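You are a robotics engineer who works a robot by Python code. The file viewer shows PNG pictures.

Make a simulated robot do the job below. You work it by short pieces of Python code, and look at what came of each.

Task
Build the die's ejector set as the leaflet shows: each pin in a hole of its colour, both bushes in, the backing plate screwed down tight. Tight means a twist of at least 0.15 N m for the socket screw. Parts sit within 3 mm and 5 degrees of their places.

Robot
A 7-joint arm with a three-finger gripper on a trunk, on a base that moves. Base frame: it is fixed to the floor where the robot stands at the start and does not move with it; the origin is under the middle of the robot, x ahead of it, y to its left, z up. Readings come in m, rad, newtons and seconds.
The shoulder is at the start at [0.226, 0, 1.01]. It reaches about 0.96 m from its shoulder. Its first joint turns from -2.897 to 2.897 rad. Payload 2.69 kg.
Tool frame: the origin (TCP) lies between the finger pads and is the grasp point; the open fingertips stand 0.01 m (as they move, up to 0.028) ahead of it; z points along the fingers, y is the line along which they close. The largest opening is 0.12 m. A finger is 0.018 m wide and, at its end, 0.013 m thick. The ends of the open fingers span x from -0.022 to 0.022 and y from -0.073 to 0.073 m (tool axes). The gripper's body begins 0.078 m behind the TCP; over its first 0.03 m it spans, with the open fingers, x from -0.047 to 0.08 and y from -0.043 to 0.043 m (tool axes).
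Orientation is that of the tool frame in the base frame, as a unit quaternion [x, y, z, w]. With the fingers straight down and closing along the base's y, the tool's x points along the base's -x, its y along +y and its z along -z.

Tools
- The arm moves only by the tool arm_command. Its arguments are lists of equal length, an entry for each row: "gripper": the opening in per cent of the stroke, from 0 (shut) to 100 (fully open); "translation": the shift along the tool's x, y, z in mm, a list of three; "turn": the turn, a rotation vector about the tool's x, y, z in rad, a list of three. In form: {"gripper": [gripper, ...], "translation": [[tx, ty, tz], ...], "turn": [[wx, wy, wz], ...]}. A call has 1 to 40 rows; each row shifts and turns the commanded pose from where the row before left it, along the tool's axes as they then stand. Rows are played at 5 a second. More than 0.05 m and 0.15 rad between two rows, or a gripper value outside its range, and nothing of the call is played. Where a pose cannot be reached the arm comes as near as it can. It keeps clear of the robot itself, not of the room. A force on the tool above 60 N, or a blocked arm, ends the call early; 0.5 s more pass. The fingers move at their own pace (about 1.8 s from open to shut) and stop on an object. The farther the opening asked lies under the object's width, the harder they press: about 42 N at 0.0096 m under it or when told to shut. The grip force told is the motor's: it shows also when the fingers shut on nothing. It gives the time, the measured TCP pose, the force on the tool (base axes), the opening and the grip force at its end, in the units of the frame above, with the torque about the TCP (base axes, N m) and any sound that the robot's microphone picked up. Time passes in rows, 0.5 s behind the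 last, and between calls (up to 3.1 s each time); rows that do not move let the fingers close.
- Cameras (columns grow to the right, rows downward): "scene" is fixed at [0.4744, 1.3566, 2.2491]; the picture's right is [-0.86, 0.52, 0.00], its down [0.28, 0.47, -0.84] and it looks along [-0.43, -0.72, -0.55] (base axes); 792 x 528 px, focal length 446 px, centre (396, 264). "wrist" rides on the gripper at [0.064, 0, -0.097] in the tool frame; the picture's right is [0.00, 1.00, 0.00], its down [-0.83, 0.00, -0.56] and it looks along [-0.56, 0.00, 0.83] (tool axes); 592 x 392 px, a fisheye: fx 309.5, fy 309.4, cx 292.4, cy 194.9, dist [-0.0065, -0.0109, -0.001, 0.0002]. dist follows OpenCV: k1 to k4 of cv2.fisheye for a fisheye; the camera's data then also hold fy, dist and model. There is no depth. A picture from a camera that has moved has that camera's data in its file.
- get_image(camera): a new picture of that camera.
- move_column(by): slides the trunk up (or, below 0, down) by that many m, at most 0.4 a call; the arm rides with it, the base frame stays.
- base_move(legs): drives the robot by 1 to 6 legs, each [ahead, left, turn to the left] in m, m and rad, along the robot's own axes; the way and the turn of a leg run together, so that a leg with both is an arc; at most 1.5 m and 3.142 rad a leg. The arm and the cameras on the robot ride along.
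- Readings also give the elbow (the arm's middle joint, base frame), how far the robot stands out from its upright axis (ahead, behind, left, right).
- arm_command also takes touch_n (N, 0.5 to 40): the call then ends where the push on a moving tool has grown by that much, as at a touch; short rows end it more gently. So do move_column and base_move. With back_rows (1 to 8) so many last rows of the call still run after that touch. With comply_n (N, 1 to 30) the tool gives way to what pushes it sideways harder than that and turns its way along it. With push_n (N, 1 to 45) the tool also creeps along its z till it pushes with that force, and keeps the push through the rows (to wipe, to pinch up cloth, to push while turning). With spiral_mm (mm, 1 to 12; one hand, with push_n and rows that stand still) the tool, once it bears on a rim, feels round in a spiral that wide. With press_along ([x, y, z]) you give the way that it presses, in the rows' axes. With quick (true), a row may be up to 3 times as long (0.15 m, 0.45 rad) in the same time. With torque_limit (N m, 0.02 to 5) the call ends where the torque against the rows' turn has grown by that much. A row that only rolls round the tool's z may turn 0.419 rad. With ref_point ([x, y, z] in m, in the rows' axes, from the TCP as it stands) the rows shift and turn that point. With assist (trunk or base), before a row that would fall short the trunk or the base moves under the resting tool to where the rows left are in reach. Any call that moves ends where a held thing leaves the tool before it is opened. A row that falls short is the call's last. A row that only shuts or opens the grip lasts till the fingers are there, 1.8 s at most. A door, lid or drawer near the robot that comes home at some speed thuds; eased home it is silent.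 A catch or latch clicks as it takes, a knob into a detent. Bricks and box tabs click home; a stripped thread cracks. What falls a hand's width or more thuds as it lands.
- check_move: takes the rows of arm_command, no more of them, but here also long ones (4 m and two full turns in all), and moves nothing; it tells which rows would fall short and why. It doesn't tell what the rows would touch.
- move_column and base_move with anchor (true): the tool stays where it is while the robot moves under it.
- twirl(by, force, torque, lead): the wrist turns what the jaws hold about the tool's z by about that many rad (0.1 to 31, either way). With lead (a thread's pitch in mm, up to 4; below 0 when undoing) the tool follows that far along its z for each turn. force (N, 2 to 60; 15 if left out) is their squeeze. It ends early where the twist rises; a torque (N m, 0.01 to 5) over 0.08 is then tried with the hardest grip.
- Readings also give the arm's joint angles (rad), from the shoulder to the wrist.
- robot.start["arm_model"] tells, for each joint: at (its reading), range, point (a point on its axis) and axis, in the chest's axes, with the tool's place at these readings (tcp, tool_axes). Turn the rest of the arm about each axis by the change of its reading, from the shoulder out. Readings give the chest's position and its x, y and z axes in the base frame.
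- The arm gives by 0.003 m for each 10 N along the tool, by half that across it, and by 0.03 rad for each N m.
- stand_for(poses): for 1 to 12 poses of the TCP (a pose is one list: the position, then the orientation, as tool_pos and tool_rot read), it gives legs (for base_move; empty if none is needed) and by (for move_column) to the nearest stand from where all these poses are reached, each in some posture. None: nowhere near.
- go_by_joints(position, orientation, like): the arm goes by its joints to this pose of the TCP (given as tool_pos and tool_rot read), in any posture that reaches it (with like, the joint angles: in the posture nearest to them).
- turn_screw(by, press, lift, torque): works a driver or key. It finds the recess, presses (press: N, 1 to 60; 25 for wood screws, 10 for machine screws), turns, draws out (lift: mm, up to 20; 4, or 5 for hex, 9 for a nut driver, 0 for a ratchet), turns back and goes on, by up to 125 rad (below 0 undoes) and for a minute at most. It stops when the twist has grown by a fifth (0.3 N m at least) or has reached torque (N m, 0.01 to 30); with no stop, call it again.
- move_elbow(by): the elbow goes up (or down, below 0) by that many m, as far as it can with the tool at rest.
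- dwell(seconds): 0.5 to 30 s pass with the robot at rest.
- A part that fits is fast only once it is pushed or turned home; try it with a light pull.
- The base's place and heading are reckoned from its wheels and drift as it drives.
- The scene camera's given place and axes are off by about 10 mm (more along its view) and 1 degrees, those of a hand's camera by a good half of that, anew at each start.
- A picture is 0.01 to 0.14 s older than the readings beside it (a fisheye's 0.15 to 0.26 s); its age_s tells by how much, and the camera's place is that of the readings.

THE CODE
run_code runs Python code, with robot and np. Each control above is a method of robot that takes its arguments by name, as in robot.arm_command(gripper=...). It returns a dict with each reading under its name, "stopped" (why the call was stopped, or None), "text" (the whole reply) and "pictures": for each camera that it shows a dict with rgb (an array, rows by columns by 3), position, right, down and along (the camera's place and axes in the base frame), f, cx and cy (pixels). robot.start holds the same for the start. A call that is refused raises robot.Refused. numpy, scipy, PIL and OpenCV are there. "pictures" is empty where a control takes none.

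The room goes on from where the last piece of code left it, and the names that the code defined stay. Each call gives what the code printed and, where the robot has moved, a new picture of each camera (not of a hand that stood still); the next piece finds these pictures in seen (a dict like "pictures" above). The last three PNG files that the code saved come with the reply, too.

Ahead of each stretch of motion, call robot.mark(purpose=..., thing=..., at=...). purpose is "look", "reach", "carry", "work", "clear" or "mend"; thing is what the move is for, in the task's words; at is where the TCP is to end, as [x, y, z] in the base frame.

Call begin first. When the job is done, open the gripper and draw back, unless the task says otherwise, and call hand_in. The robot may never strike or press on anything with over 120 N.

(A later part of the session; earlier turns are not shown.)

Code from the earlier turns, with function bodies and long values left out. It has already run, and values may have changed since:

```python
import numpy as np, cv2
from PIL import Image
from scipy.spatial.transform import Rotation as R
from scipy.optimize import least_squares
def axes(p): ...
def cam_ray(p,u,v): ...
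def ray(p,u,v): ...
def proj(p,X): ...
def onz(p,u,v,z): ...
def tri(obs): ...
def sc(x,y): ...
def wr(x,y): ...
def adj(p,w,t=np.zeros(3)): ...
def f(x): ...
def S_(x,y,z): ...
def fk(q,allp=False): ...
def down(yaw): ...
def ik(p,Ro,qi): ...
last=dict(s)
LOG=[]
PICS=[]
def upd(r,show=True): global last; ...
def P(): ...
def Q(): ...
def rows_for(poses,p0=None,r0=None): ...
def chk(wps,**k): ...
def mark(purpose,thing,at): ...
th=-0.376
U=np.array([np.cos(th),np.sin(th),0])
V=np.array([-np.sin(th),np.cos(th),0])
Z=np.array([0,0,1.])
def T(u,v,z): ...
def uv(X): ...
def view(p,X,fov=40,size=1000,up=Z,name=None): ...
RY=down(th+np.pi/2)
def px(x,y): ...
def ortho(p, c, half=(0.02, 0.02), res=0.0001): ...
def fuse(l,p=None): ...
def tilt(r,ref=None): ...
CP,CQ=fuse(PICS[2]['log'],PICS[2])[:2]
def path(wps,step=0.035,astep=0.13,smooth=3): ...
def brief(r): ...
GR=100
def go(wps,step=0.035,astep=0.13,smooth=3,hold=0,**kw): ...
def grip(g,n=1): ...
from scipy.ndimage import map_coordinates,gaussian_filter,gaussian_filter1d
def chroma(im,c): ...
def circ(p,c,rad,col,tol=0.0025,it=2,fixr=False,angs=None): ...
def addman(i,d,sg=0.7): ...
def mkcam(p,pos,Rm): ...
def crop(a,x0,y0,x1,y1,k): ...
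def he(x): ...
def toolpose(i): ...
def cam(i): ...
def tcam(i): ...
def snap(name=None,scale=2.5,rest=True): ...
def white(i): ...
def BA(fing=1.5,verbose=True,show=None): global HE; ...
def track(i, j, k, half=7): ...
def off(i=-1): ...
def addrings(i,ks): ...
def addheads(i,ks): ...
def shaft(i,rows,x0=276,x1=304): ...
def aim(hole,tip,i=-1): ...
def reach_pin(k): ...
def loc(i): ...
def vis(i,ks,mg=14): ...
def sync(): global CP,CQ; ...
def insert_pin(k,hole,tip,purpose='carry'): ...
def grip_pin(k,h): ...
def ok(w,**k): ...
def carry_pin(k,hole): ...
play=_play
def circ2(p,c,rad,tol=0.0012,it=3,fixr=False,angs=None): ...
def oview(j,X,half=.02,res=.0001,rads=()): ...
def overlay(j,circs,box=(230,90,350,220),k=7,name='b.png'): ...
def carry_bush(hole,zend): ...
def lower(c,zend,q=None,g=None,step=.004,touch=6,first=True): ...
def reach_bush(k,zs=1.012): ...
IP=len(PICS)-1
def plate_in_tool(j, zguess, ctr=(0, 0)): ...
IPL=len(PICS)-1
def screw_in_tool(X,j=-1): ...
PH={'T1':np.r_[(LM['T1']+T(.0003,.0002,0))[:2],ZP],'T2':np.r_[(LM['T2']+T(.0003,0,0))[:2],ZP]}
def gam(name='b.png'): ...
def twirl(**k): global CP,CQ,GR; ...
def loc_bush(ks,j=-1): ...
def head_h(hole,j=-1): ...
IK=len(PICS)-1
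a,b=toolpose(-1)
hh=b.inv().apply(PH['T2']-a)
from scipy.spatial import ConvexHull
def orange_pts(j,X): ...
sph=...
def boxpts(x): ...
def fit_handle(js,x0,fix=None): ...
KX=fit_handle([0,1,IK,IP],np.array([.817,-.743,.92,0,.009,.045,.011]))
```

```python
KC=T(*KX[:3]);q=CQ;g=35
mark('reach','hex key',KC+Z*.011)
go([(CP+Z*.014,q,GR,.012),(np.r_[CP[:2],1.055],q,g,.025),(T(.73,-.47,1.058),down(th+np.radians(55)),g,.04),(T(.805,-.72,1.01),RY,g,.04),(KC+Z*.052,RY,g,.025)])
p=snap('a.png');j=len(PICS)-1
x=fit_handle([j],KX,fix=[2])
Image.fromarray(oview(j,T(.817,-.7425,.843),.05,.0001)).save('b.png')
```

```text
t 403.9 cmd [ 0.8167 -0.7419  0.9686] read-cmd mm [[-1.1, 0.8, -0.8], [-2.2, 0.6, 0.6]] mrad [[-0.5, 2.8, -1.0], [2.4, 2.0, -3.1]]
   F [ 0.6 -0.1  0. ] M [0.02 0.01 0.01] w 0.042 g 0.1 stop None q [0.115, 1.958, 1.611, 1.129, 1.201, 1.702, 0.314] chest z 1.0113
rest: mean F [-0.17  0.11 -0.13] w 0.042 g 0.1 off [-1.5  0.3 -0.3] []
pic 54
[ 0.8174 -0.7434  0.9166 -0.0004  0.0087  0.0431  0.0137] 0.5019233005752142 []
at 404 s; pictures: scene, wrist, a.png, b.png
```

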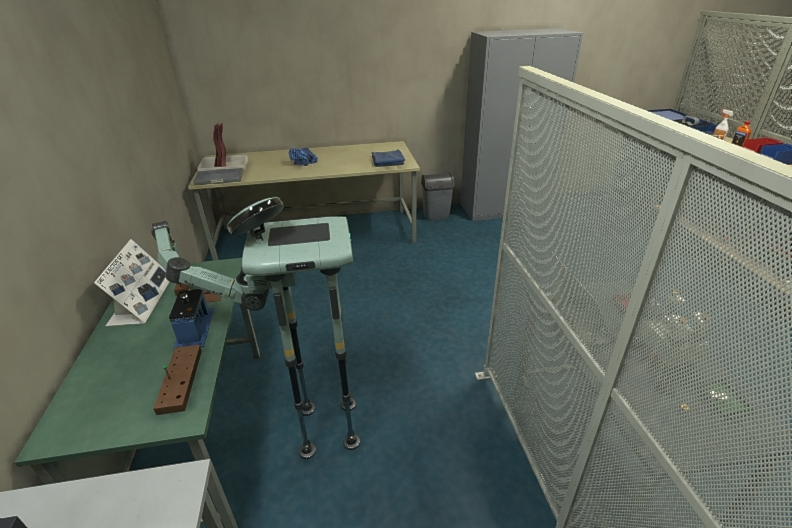

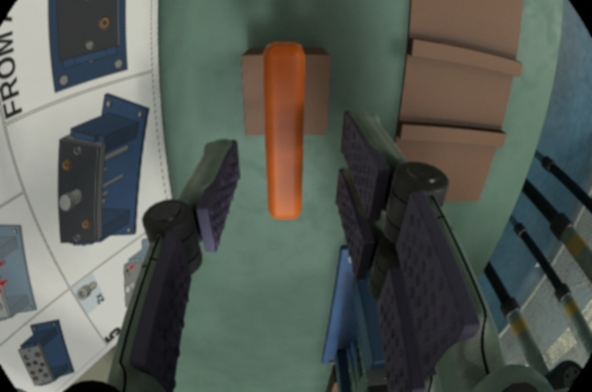

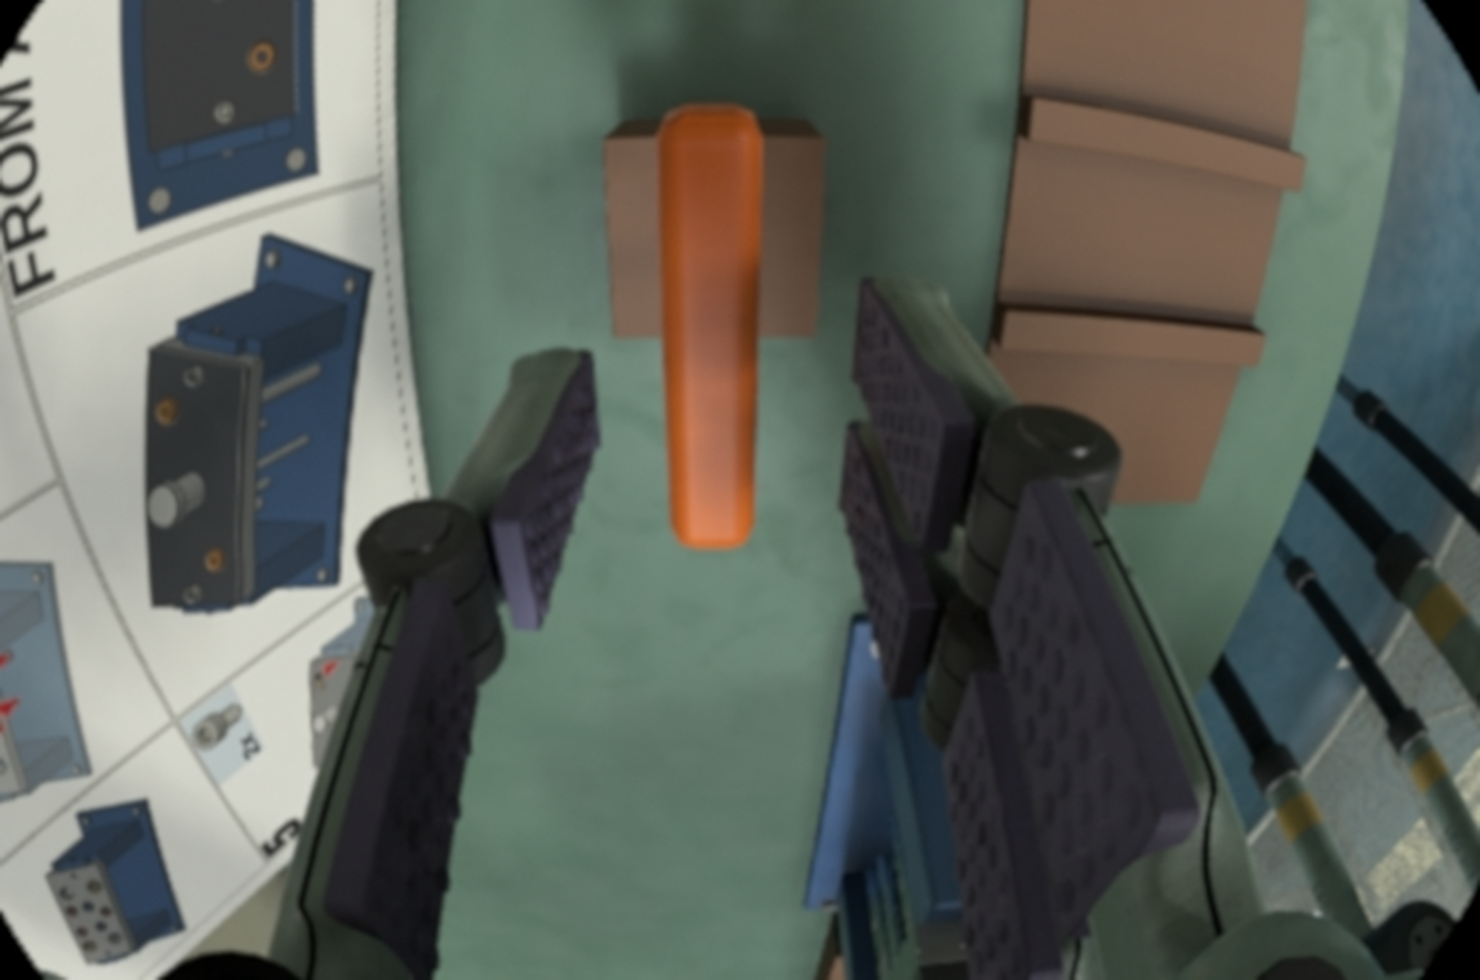

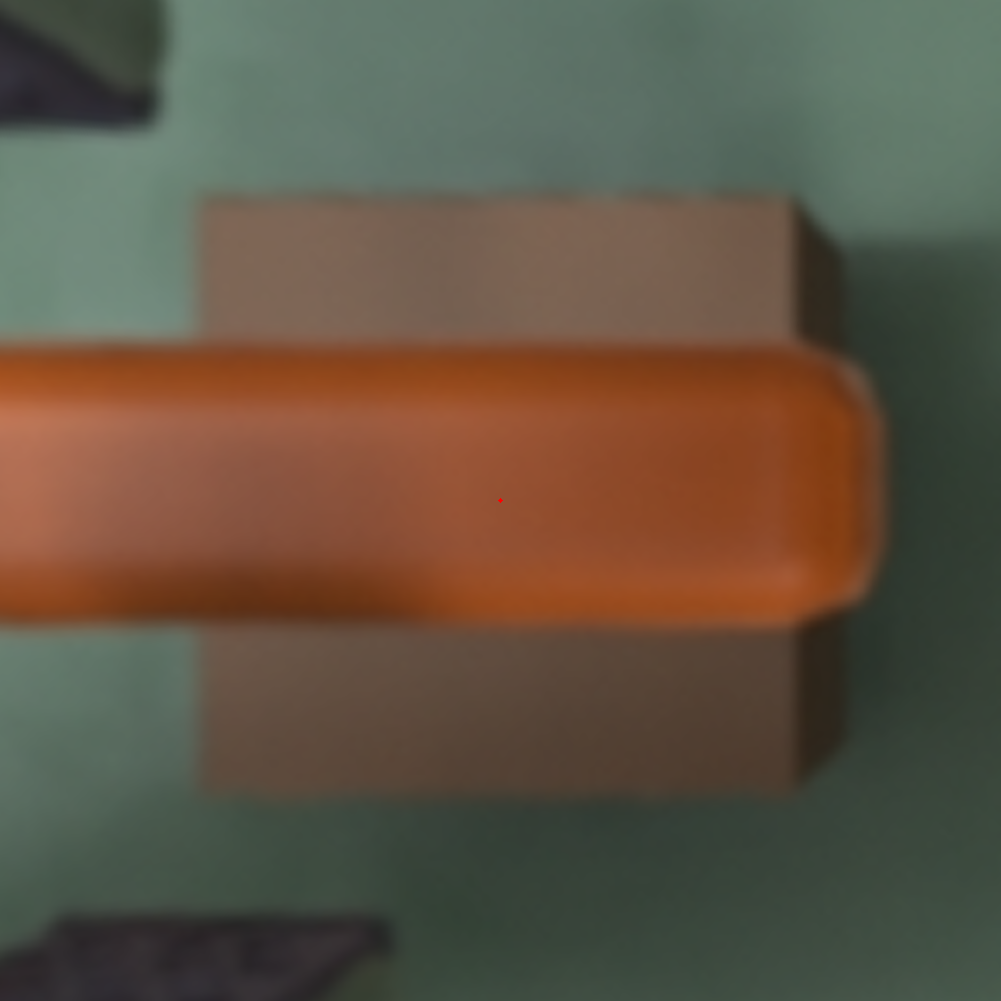

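```python
KH=T(.8174,-.7423,.843);sync()
t=np.r_[KH[:2],.9275]
go([(t,RY,35)],step=.015)
def block(j,X=None):
    # centre of the key block's top face from its four edges, beside the handle
    X=KH if X is None else X
    im=ortho(cam(j),X,(.04,.04),.0001).astype(float);ch=im[...,0]-im[...,1];lum=im.mean(2)
    def edge(pr,lo,hi,sg): g=gaussian_filter1d(pr,3,order=1)*sg;return lo+g[lo:hi].argmax()
    rows=np.r_[130:190,610:670];pr=ch[:,300:600].mean(1)
    t_,b_=edge(pr,60,140,1),edge(pr,660,740,-1);l_=edge(ch[rows].mean(0),60,140,1);r_=edge(lum[rows].mean(0),660,740,-1)
    C=X-U*((t_+b_)/2-400)*1e-4-V*((l_+r_)/2-400)*1e-4;a,b=toolpose(j);h=b.inv().apply(C-a)
    print('block',t_,b_,l_,r_,uv(C),'in tool',h*1000,'tilt',tilt(b));Image.fromarray(im.astype(np.uint8)).save('b.png');return h
block(54);p=snap();h=block(-1);x=fit_handle([len(PICS)-1],KX,fix=[2,6])
```

```text
t 405.6 cmd [ 0.8174 -0.7423  0.9275] read-cmd mm [[-0.2, 0.8, -1.2], [-0.5, 0.5, 0.9]] mrad [[-0.5, 2.8, -3.8], [0.9, 2.1, -5.1]]
   F [0.1 0.4 0. ] M [-0.01  0.01  0.05] w 0.042 g 0.1 stop None q [0.096, 1.908, 1.637, 1.185, 1.232, 1.639, 0.295] chest z 1.0113
block 99 701 96 695 [ 0.8174 -0.7419  0.843 ] in tool [  0.5925  -2.6708 125.2068] tilt [ 0.0002  0.0023 -0.0033]
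rest: mean F [ 0.32  0.27 -0.08] w 0.042 g 0.0 off [-0.4  0.7  0.1] []
pic 55
block 105 705 101 701 [ 0.8169 -0.7424  0.843 ] in tool [ 0.9482 -0.22   84.1799] tilt [ 0.0008  0.0025 -0.0042]
[ 0.8169 -0.7429  0.9166 -0.0019  0.0088  0.0445  0.0101] 0.6568848183684679 []
at 406 s; pictures: scene, wrist, b.png
```

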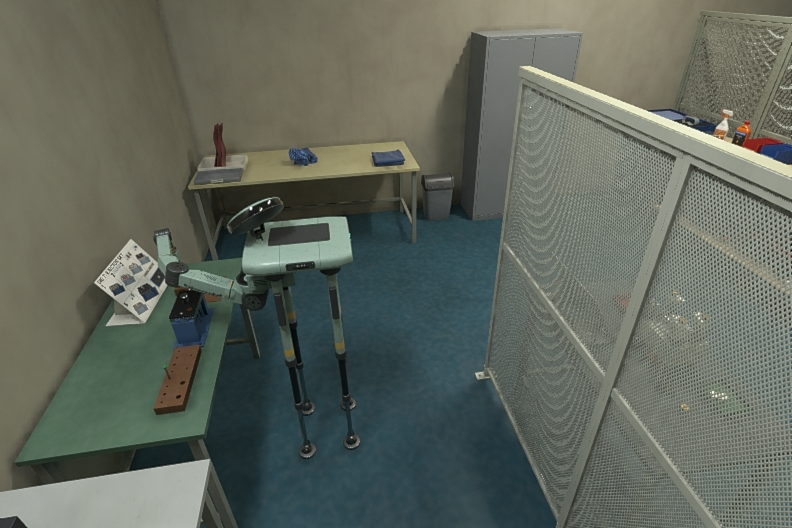

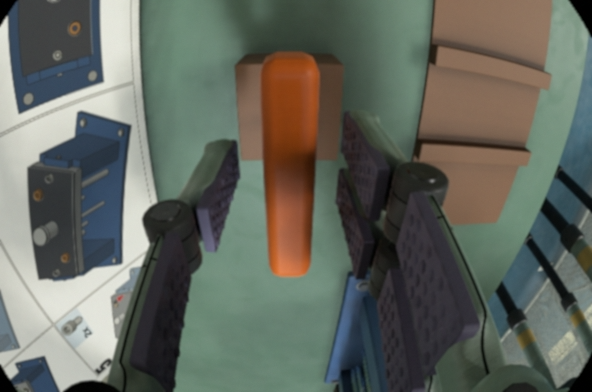

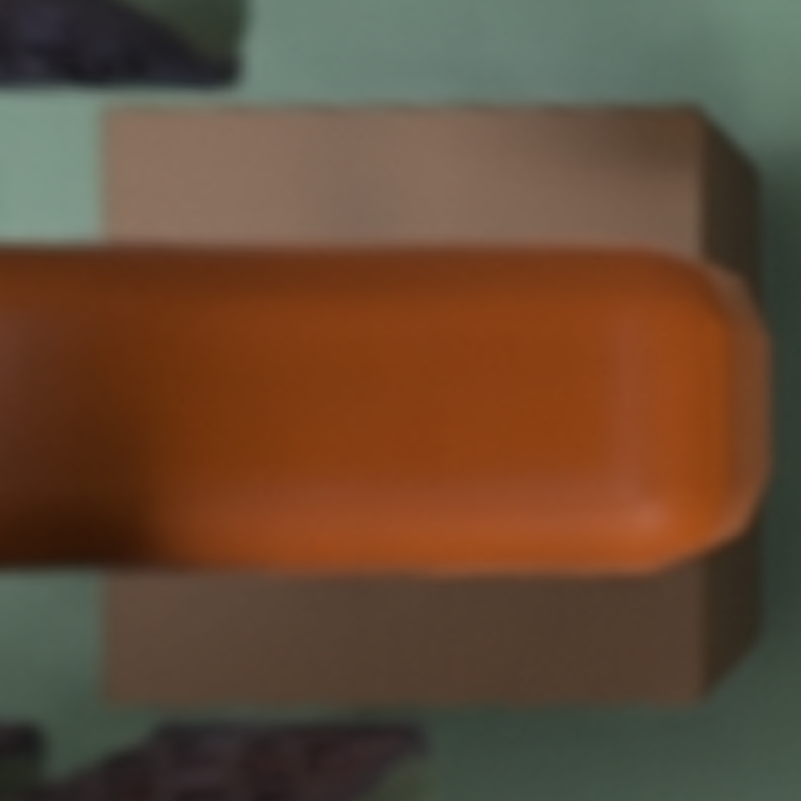

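```python
sync();q=CQ;d=q.apply([.001,-.0002,0])
play([(CP+d,q,35),(CP+d,q,0)])
p=snap();IKG=len(PICS)-1;hK=block(-1);xg=fit_handle([IKG],KX,fix=[2,6]);KPOSE=toolpose(-1)
print('handle in tool',KPOSE[1].inv().apply(T(*xg[:3])-KPOSE[0])*1000)
sync();a=CP.copy();q=CQ
TIP=np.array([hK[0],hK[1],.1225]);t=PH['T1']-RY.apply(TIP);t[2]=1.0985
mark('carry','hex key',t)
go([(a+Z*.05,q,0,.016),(a+Z*.075,RY,0,.025),(T(.745,-.60,1.108),RY,0,.035),(t+Z*.012,RY,0,.03),(t,RY,0,.006)])
p=snap('a.png');loc_bush(['H1']);a,b=toolpose(-1);hh=b.inv().apply(PH['T1']+Z*.008-a);print(hh*1000,tilt(b))
Image.fromarray(np.hstack([crop(PICS[j]['rgb'],240,40,340,290,4) for j in(IKG,-1)])).save('b.png')
```

```text
t 407.6 cmd [ 0.8171 -0.7425  0.9272] read-cmd mm [[0.7, 0.0, -0.3], [0.2, -1.0, 1.8]] mrad [[-1.3, 0.3, 3.2], [0.6, -0.4, 0.2]]
   F [-0.7 -0.1 -0.2] M [ 0.01 -0.02  0.01] w 0.018 g 41.6 stop None q [0.103, 1.908, 1.639, 1.175, 1.232, 1.641, 0.297] chest z 1.0113
rest: mean F [ 0.09  0.06 -0.05] w 0.018 g 41.0 off [ 0.5 -0.5  0.7] []
pic 56
block 104 705 60 694 [ 0.8169 -0.74    0.843 ] in tool [-2.7597  0.5056 84.6129] tilt [ 0.0009  0.0021 -0.0027]
[ 0.8179 -0.7423  0.9166 -0.0043  0.0088  0.0447  0.0101] 0.8599550105161029 []
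handle in tool [-0.4943 -0.2471 10.9824]
t 412.1 cmd [ 0.687  -0.5076  1.0985] read-cmd mm [[-0.1, -0.8, -0.8], [-1.7, -1.5, 0.7]] mrad [[0.5, -2.8, 3.4], [-0.5, -0.9, 3.9]]
   F [-0.2 -0.1 -0.8] M [ 0.04 -0.02 -0.01] w 0.018 g 41.4 stop None q [-0.642, 2.075, 1.033, 1.822, 0.915, 1.89, 0.136] chest z 1.0113
rest: mean F [ 0.22 -0.05 -0.3 ] w 0.018 g 42.3 off [-0.6 -1.2  0.2] []
pic 57
H1 [0.372  0.6027 0.    ] 0.0032357820760185617 0.062392351187707626
loc [-0.3 -0.4 -0.2] [-0.3  0.2 -0. ] res 0.3
[ -3.9473  -0.4498 128.2824] [-0.001  -0.0008  0.0046]
at 413 s; pictures: scene, wrist, a.png, b.png
```

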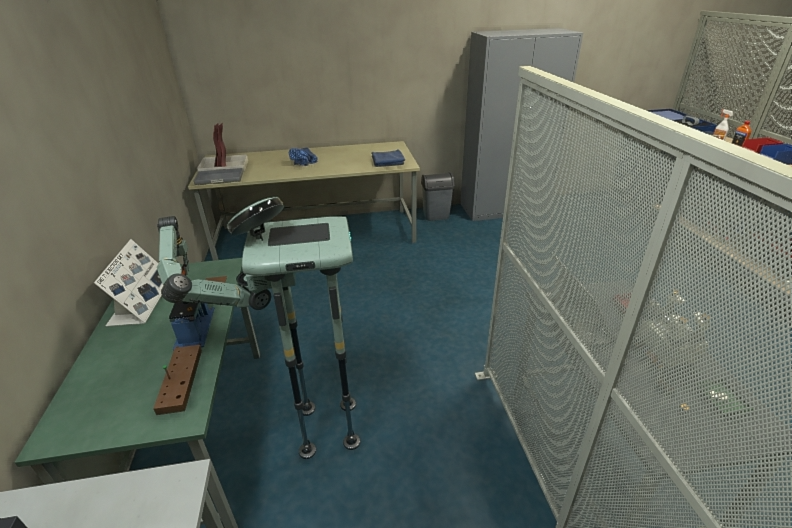

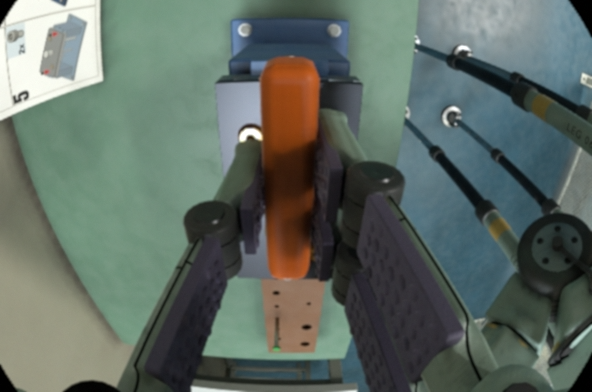

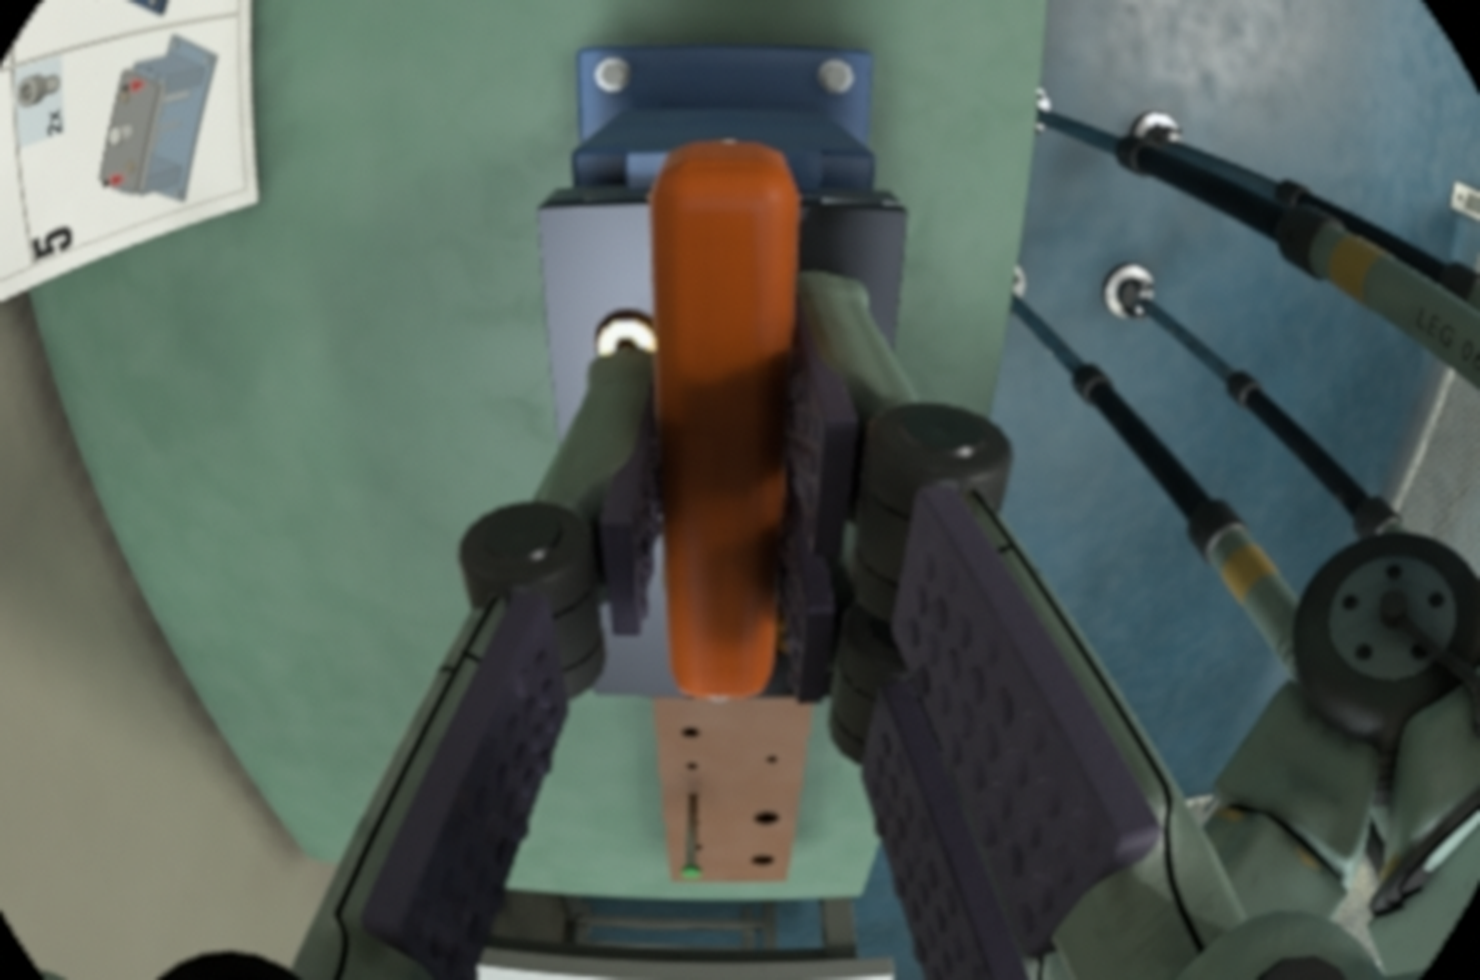

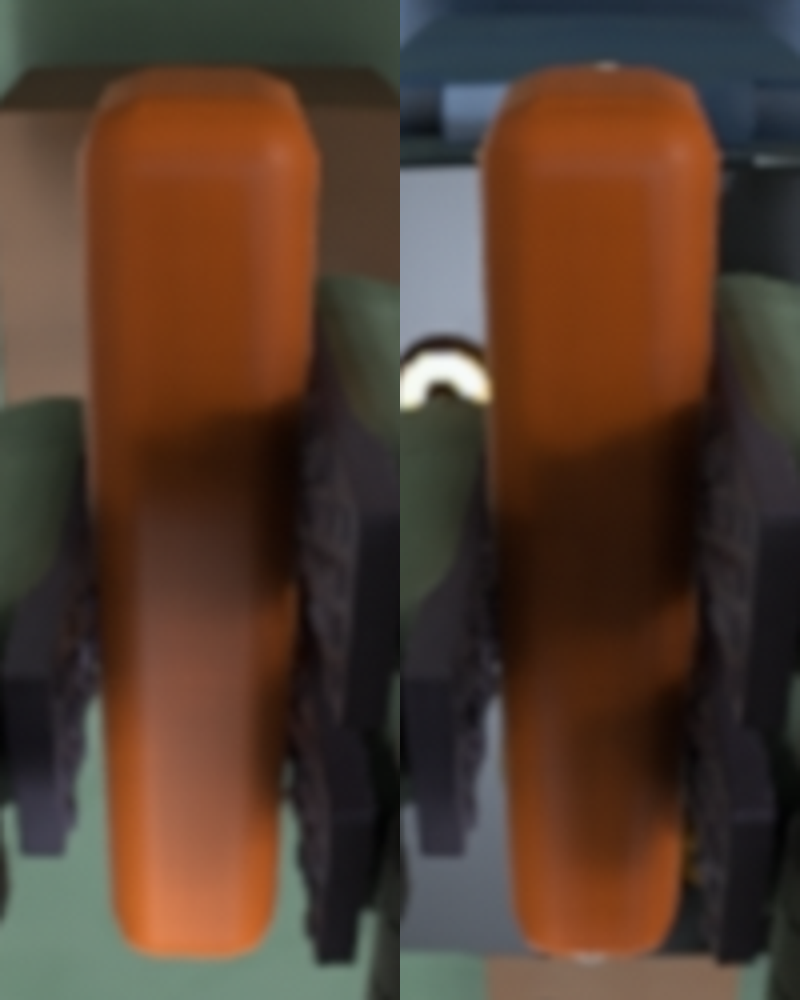

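```python
def plate_end(j,k):
    X=PH[k];im=ortho(cam(j),X,(.065,.025),.0001).astype(float)
    def edge(pr,lo,hi): g=np.linalg.norm(gaussian_filter1d(pr,3,axis=0,order=1),axis=1);return lo+g[lo:hi].argmax()
    cols=slice(270,340) if k=='T1' else slice(160,230);e0=380 if k=='T1' else 120
    t_=edge(im[:,cols].mean(1),70,130);b_=edge(im[:,cols].mean(1),1170,1230);e1=edge(im[140:330].mean(0),e0-25,e0+25);e2=edge(im[1000:1160].mean(0),e0-25,e0+25)
    print(j,'edges',t_,b_,e1,e2,'du mm',-((t_+b_)/2-650)/10,'dv mm',-(e1-e0)/10,-(e2-e0)/10);return im.astype(np.uint8)
Image.fromarray(np.hstack([plate_end(57,'T1'),plate_end(45,'T1'),plate_end(IPL,'T1')])).save('b.png')
```

```text
57 edges 110 1197 376 392 du mm -0.35 dv mm 0.4 -1.2
45 edges 110 1195 371 396 du mm -0.25 dv mm 0.9 -1.6
42 edges 104 1170 376 355 du mm 1.3 dv mm 0.4 2.5
at 413 s; pictures: b.png
```

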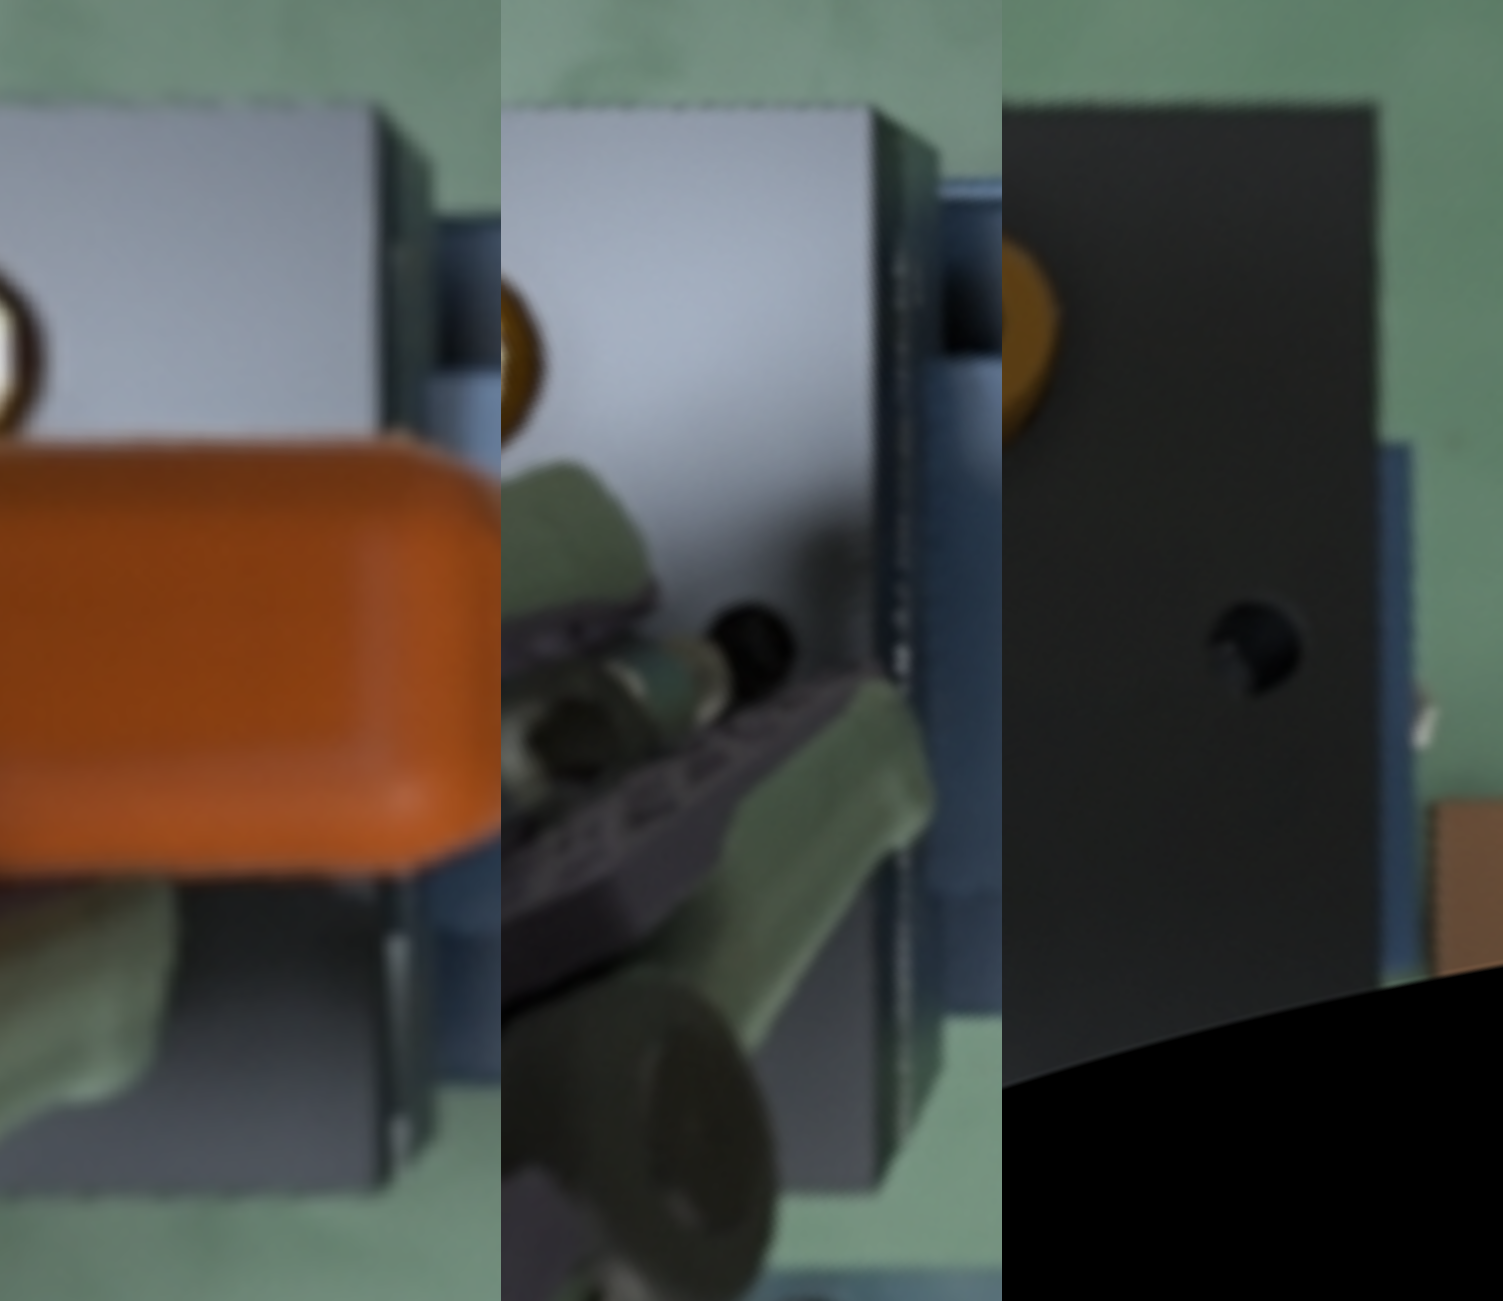

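```python
TIP=np.array([-.001,.0003,.1225]);sync()
t=CP+CQ.apply([-.00255,-.0007,0])
mark('work','socket screw',t-Z*.01)
play([(t,CQ,0)])
def tscrew(**k):
    global CP,CQ
    r=robot.turn_screw(**k);upd(r,False);brief(r);CP,CQ=fuse(r)[:2]
    print('now',uv(CP),'rot',np.degrees((CQ*down(th).inv()).as_rotvec()),'z',uv(CQ.apply([0,0,1])),'tip',uv(CP+CQ.apply(TIP)));return r
r=tscrew(by=4,press=10,lift=5,torque=0.4)
p=snap('a.png')
Image.fromarray(np.hstack([crop(PICS[j]['rgb'],240,40,340,290,4) for j in(IKG,-1)])).save('b.png')
```

```text
t 413.2 cmd [ 0.6866 -0.5061  1.0982] read-cmd mm [[0.2, 0.6, -0.5], [-0.6, -0.1, 0.8]] mrad [[-0.1, -0.8, -1.2], [0.5, 1.3, 1.9]]
   F [ 0.2 -0.1 -1.1] M [0.01 0.03 0.  ] w 0.018 g 41.6 stop None q [-0.649, 2.072, 1.031, 1.824, 0.915, 1.892, 0.138] chest z 1.0113
t 437.0 cmd [ 0.6866 -0.5061  1.0982] read-cmd mm [[-1.2, 0.8, -5.6], [-2.5, 0.9, -5.1]] mrad [[-5.6, -0.6, -3091.2], [-7.0, 1.5, -3092.4]]
   F [-0.1 -0.8  5. ] M [ 0.03 -0.02  0.03] w 0.018 g 42.3 stop the bit has found no recess q [-0.714, 2.157, 1.086, 1.84, 0.853, 1.803, -2.986] chest z 1.0113
    mean force: [-0.09, 0.06, 3.69]
    turned: 0.0
    stopped: the bit has found no recess
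now [ 0.6848 -0.5052  1.0928] rot [ -0.0493   0.3161 -86.8847] z [-0.0049  0.0011 -1.    ] tip [ 0.6845 -0.5061  0.9703]
rest: mean F [0.47 0.24 5.54] w 0.018 g 41.4 off [0. 0. 0.] []
pic 58
at 438 s; pictures: scene, wrist, a.png, b.png
```

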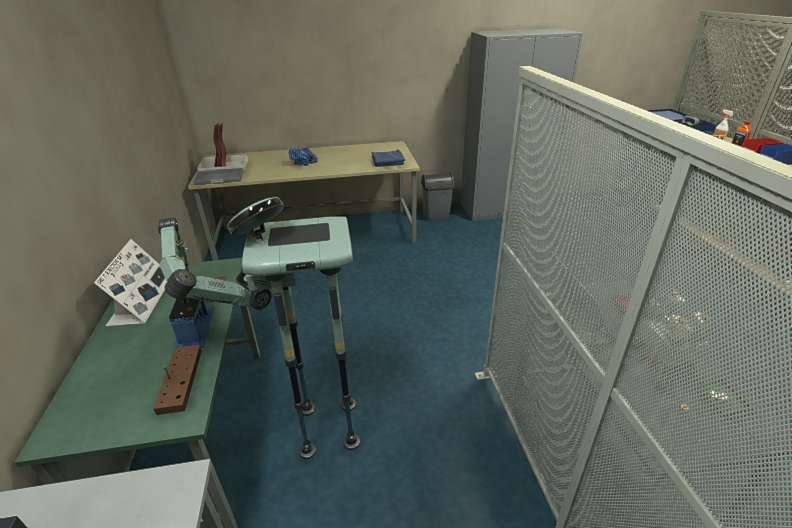

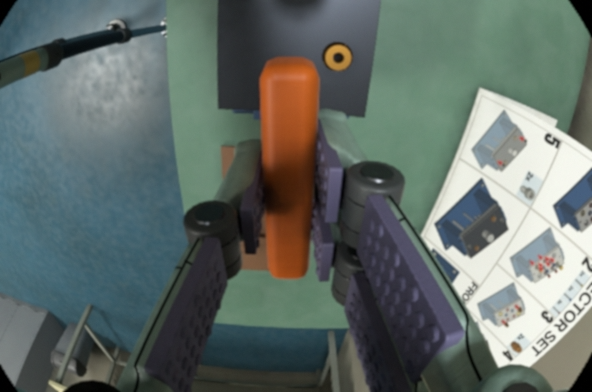

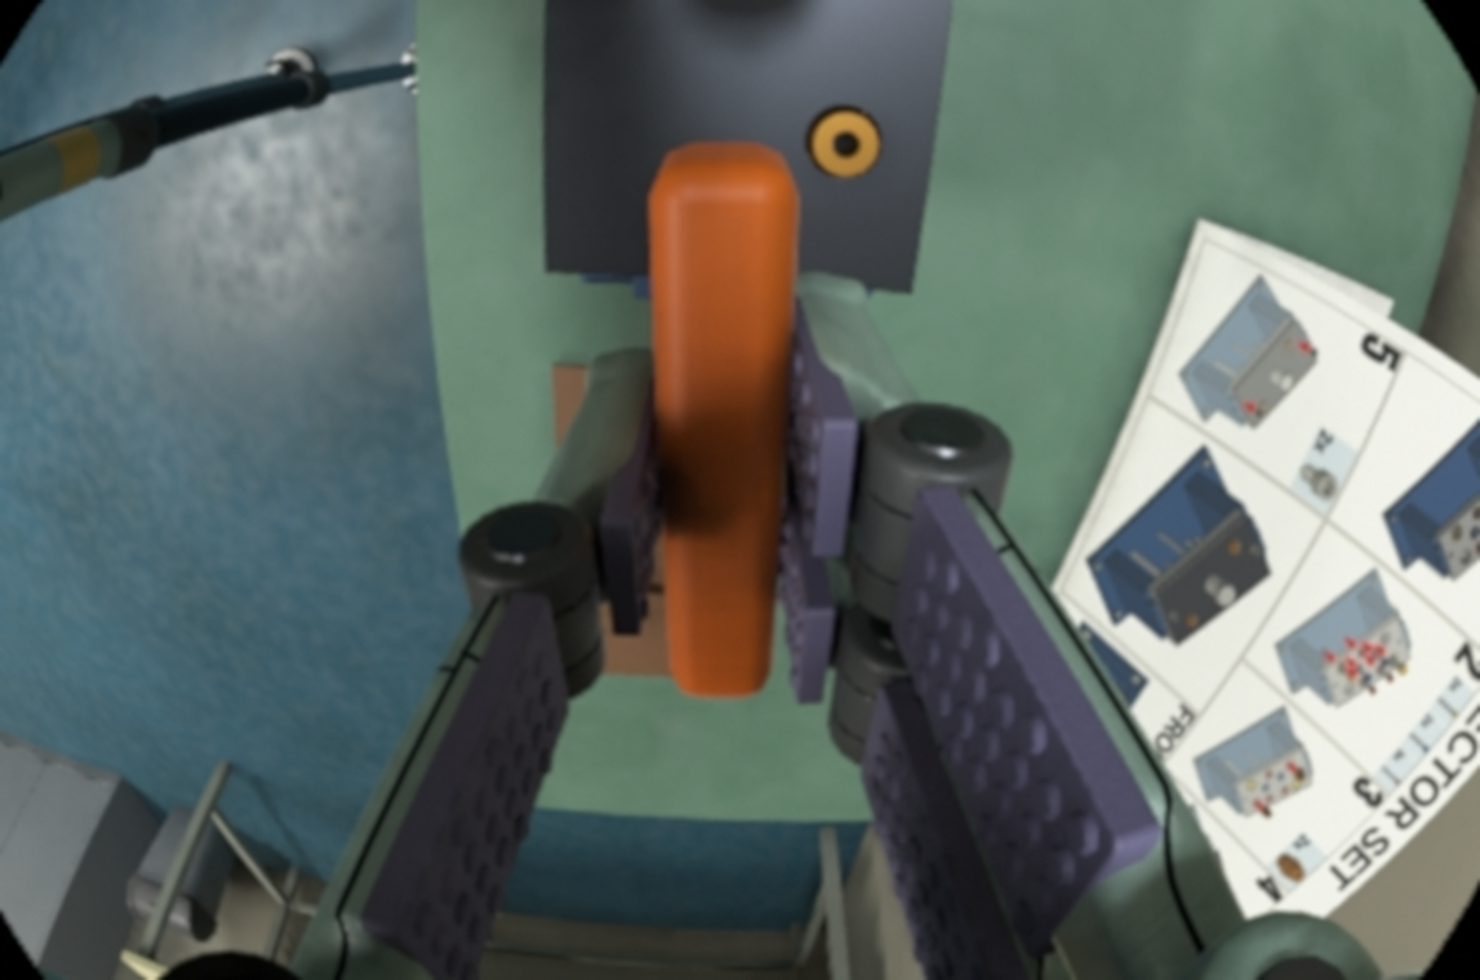

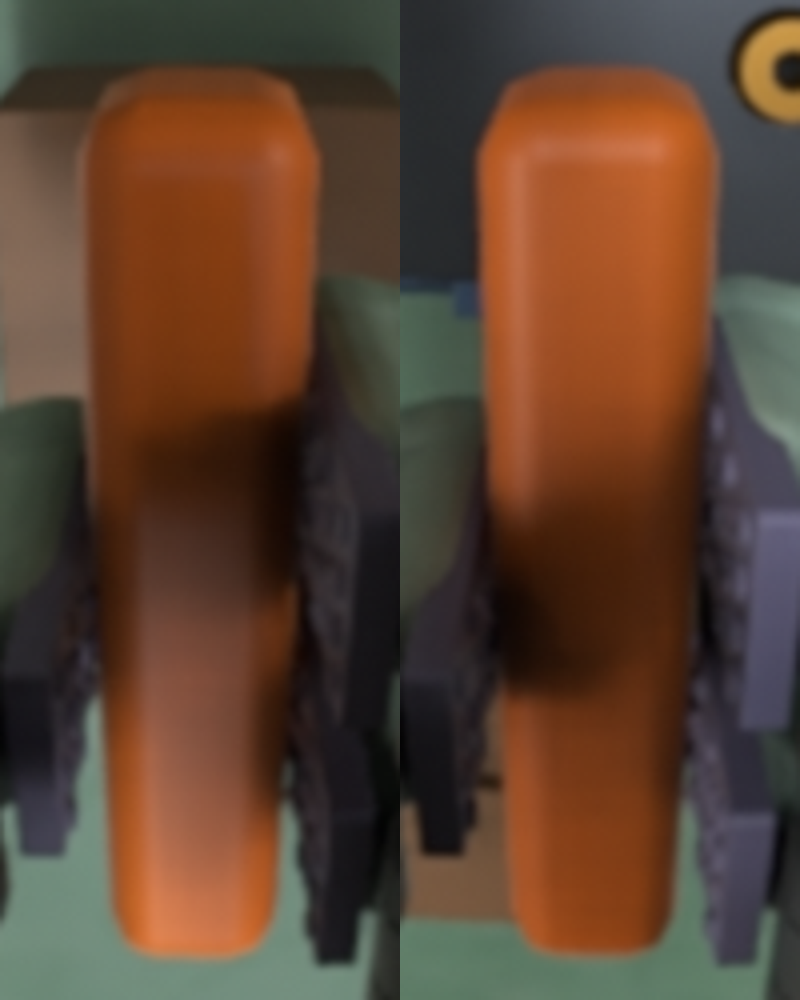

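```python
print(LOG[-2]['text']);print(LOG[-1]['text'])
loc_bush(['H1']);a,b=toolpose(-1);hh=b.inv().apply(PH['T1']+Z*.008-a);print('screw in tool',hh*1000,'z axis',uv(b.apply([0,0,1])),uv(a))
plate_end(58,'T1')
for j in(IKG,57,58):
    aa,bb=toolpose(j);x0=KX.copy();x0[:3]=uv(aa+bb.apply([0,0,.011]));x0[3]=(bb*RY.inv()).as_rotvec()[2];x0[4:]=[.0088,.0447,.0101]
    x=fit_handle([j],x0,fix=[2,6]);print(bb.inv().apply(T(*x[:3])-aa)*1000,x[3]-x0[3])
sc_=np.mean([robot.get_image(camera='scene')['pictures']['scene']['rgb'] for i in range(6)],0).astype(np.uint8)
Image.fromarray(crop(sc_,150,230,230,330,10)).save('b.png')
```

```text
t: 437.0
tool_pos: [0.452, -0.7217, 1.0926]
tool_rot: [0.811, 0.585, -0.001, -0.002]
contact_force: [-0.4, -0.7, 5.0]
mean force: [-0.09, 0.06, 3.69]
moment: [0.02, -0.03, 0.03]
width: 0.018
grip_force: 42.3
joint angles: [-0.714, 2.157, 1.086, 1.84, 0.853, 1.803, -2.986]
elbow: [0.4843, -0.3771, 1.2221]
trunk travel left (down, up): [-0.587, 0.026]
robot x, y, heading: [-0.0129, -0.3597, -0.377]
stands out: [0.607, 0.306, 0.306, 0.306]
chest position: [0.1048, -0.4074, 1.0113]
chest axes: [[0.9303, -0.3668, 0.0003], [0.3668, 0.9303, -0.0001], [-0.0003, 0.0002, 1.0]]
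turned: 0.0
stopped: the bit has found no recess
t: 437.5
tool_pos: [0.452, -0.7217, 1.0926]
tool_rot: [0.811, 0.585, -0.001, -0.002]
contact_force: [-0.3, -0.8, 5.6]
mean force: [0.52, 0.05, 5.54]
moment: [-0.02, -0.03, -0.03]
width: 0.018
grip_force: 41.4
joint angles: [-0.714, 2.157, 1.086, 1.84, 0.853, 1.803, -2.986]
elbow: [0.4843, -0.3771, 1.2221]
trunk travel left (down, up): [-0.587, 0.026]
robot x, y, heading: [-0.0129, -0.3597, -0.377]
stands out: [0.607, 0.306, 0.306, 0.306]
chest position: [0.1048, -0.4074, 1.0113]
chest axes: [[0.9303, -0.3668, 0.0003], [0.3668, 0.9303, -0.0001], [-0.0003, 0.0002, 1.0]]
H1 [-0.0653 -0.393   0.    ] 0.0034549678595404204 0.03789033176613481
loc [ 0.1  0.3 -0. ] [ 0.2 -0.   0. ] res 0.2
screw in tool [ -0.0109   2.0871 122.5387] z axis [-0.0043  0.0016 -1.    ] [ 0.6849 -0.5051  1.0924]
58 edges 101 1194 376 379 du mm 0.25 dv mm 0.4 0.1
[ 0.8179 -0.7423  0.9166 -0.0043  0.0088  0.0447  0.0101] 0.8602476112436079 []
[-0.4845 -0.247  10.9999] -0.0016080487983396625
[ 0.6859 -0.5087  1.0872  0.0046  0.0088  0.0447  0.0101] 0.0 [57]
[-0.  0. 11.] 0.0
[ 0.6849 -0.5051  1.0814 -3.0873  0.0088  0.0447  0.0101] 0.0 [58]
[ 0.  0. 11.] 0.0
at 438 s; pictures: b.png
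```

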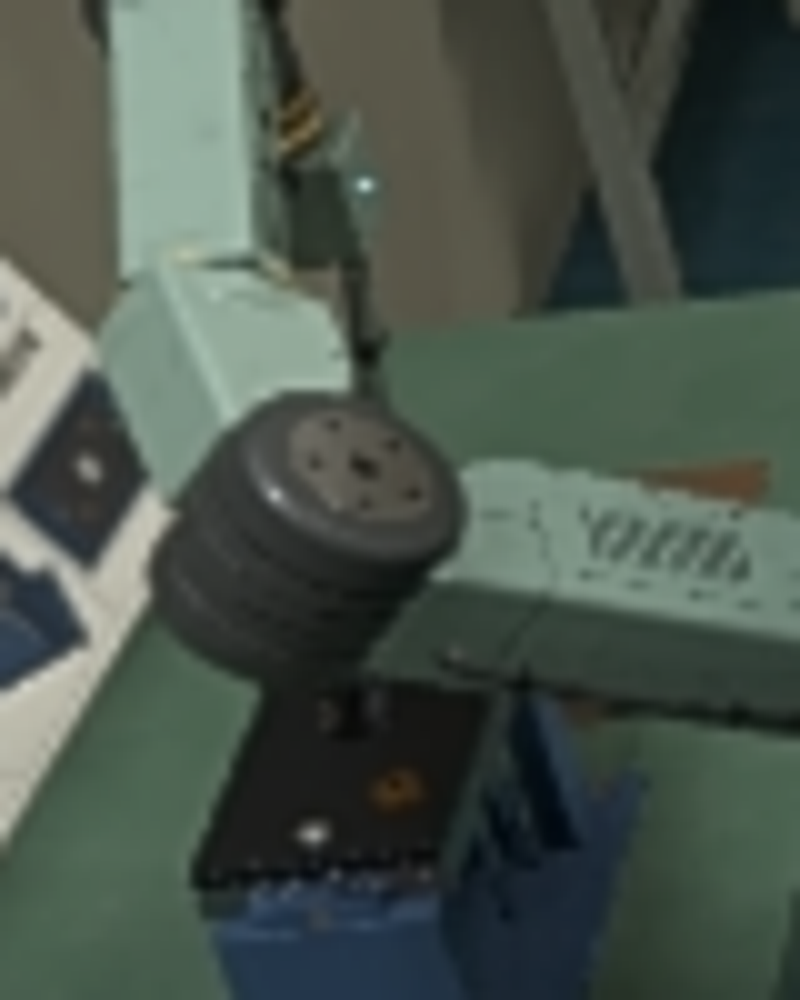

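```python
sync();q=CQ;d=q.apply([.0008,.0018,0])
mark('mend','socket screw',CP+d-Z*.004)
play([(CP+Z*.002,q,0),(CP+Z*.002+d,q,0)])
def key_turn(n,da,push=6,tl=0.4,**kw):
    global CP,CQ
    q0_=fuse(last)[1]
    r=robot.arm_command(gripper=[0]*n,translation=[[0,0,0]]*n,turn=[[0,0,da]]*n,push_n=push,torque_limit=tl,ref_point=[float(x) for x in TIP],**kw)
    upd(r,False);brief(r);CP,CQ=fuse(r)[:2]
    print('turned',(q0_.inv()*CQ).as_rotvec().round(3),'now',uv(CP),'z',uv(CQ.apply([0,0,1])),'tip',uv(CP+CQ.apply(TIP)));return r
TIP=np.array([-.0008,.0003,.1225])
r=key_turn(38,.032)
p=snap();loc_bush(['H1']);a,b=toolpose(-1);hh=b.inv().apply(PH['T1']+Z*.008-a);print('screw in tool',hh*1000,'M',last['moment'])
Image.fromarray(np.hstack([crop(PICS[j]['rgb'],240,40,340,290,4) for j in(IKG,-1)])).save('b.png')
```

```text
t 438.4 cmd [ 0.6867 -0.5042  1.0944] read-cmd mm [[1.0, -0.6, -3.7], [-0.2, -0.2, -2.5]] mrad [[-1.7, 2.9, -0.9], [-2.0, 2.6, 0.1]]
   F [-0.2 -0.7  0.1] M [-0.07  0.02 -0.02] w 0.018 g 42.2 stop None q [-0.716, 2.155, 1.089, 1.838, 0.855, 1.801, -2.981] chest z 1.0111
t 439.6 cmd [ 0.6867 -0.5042  1.0944] read-cmd mm [[0.7, -0.5, -3.9], [-0.4, -0.3, -2.5]] mrad [[-3.4, -3.2, -58.1], [-4.4, -1.7, -56.9]]
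   F [0.4 0.4 0.9] M [-0.01  0.01  0.03] w 0.018 g 42.4 stop stopped in row 4: the torque grew by the amount asked; the commanded pose is now the measured one q [-0.712, 2.145, 1.082, 1.841, 0.864, 1.806, -2.932] chest z 1.0111
    stopped in row 4: the torque grew by the amount asked; the commanded pose is now the measured one
turned [-0.005 -0.002  0.057] now [ 0.6868 -0.5047  1.0912] z [-0.0019 -0.0021 -1.    ] tip [ 0.6869 -0.5057  0.9687]
rest: mean F [ 0.4   0.08 -0.06] w 0.018 g 41.9 off [0. 0. 0.] []
pic 59
H1 [-0.5063 -0.8107  0.    ] 0.0034580107930911844 0.0353254881033354
loc [ 0.5  0.7 -0. ] [ 0.3 -0.2  0. ] res 0.3
screw in tool [ -0.2695  -0.278  121.0467] M [0.02, 0.01, 0.05]
at 440 s; pictures: scene, wrist, b.png
```

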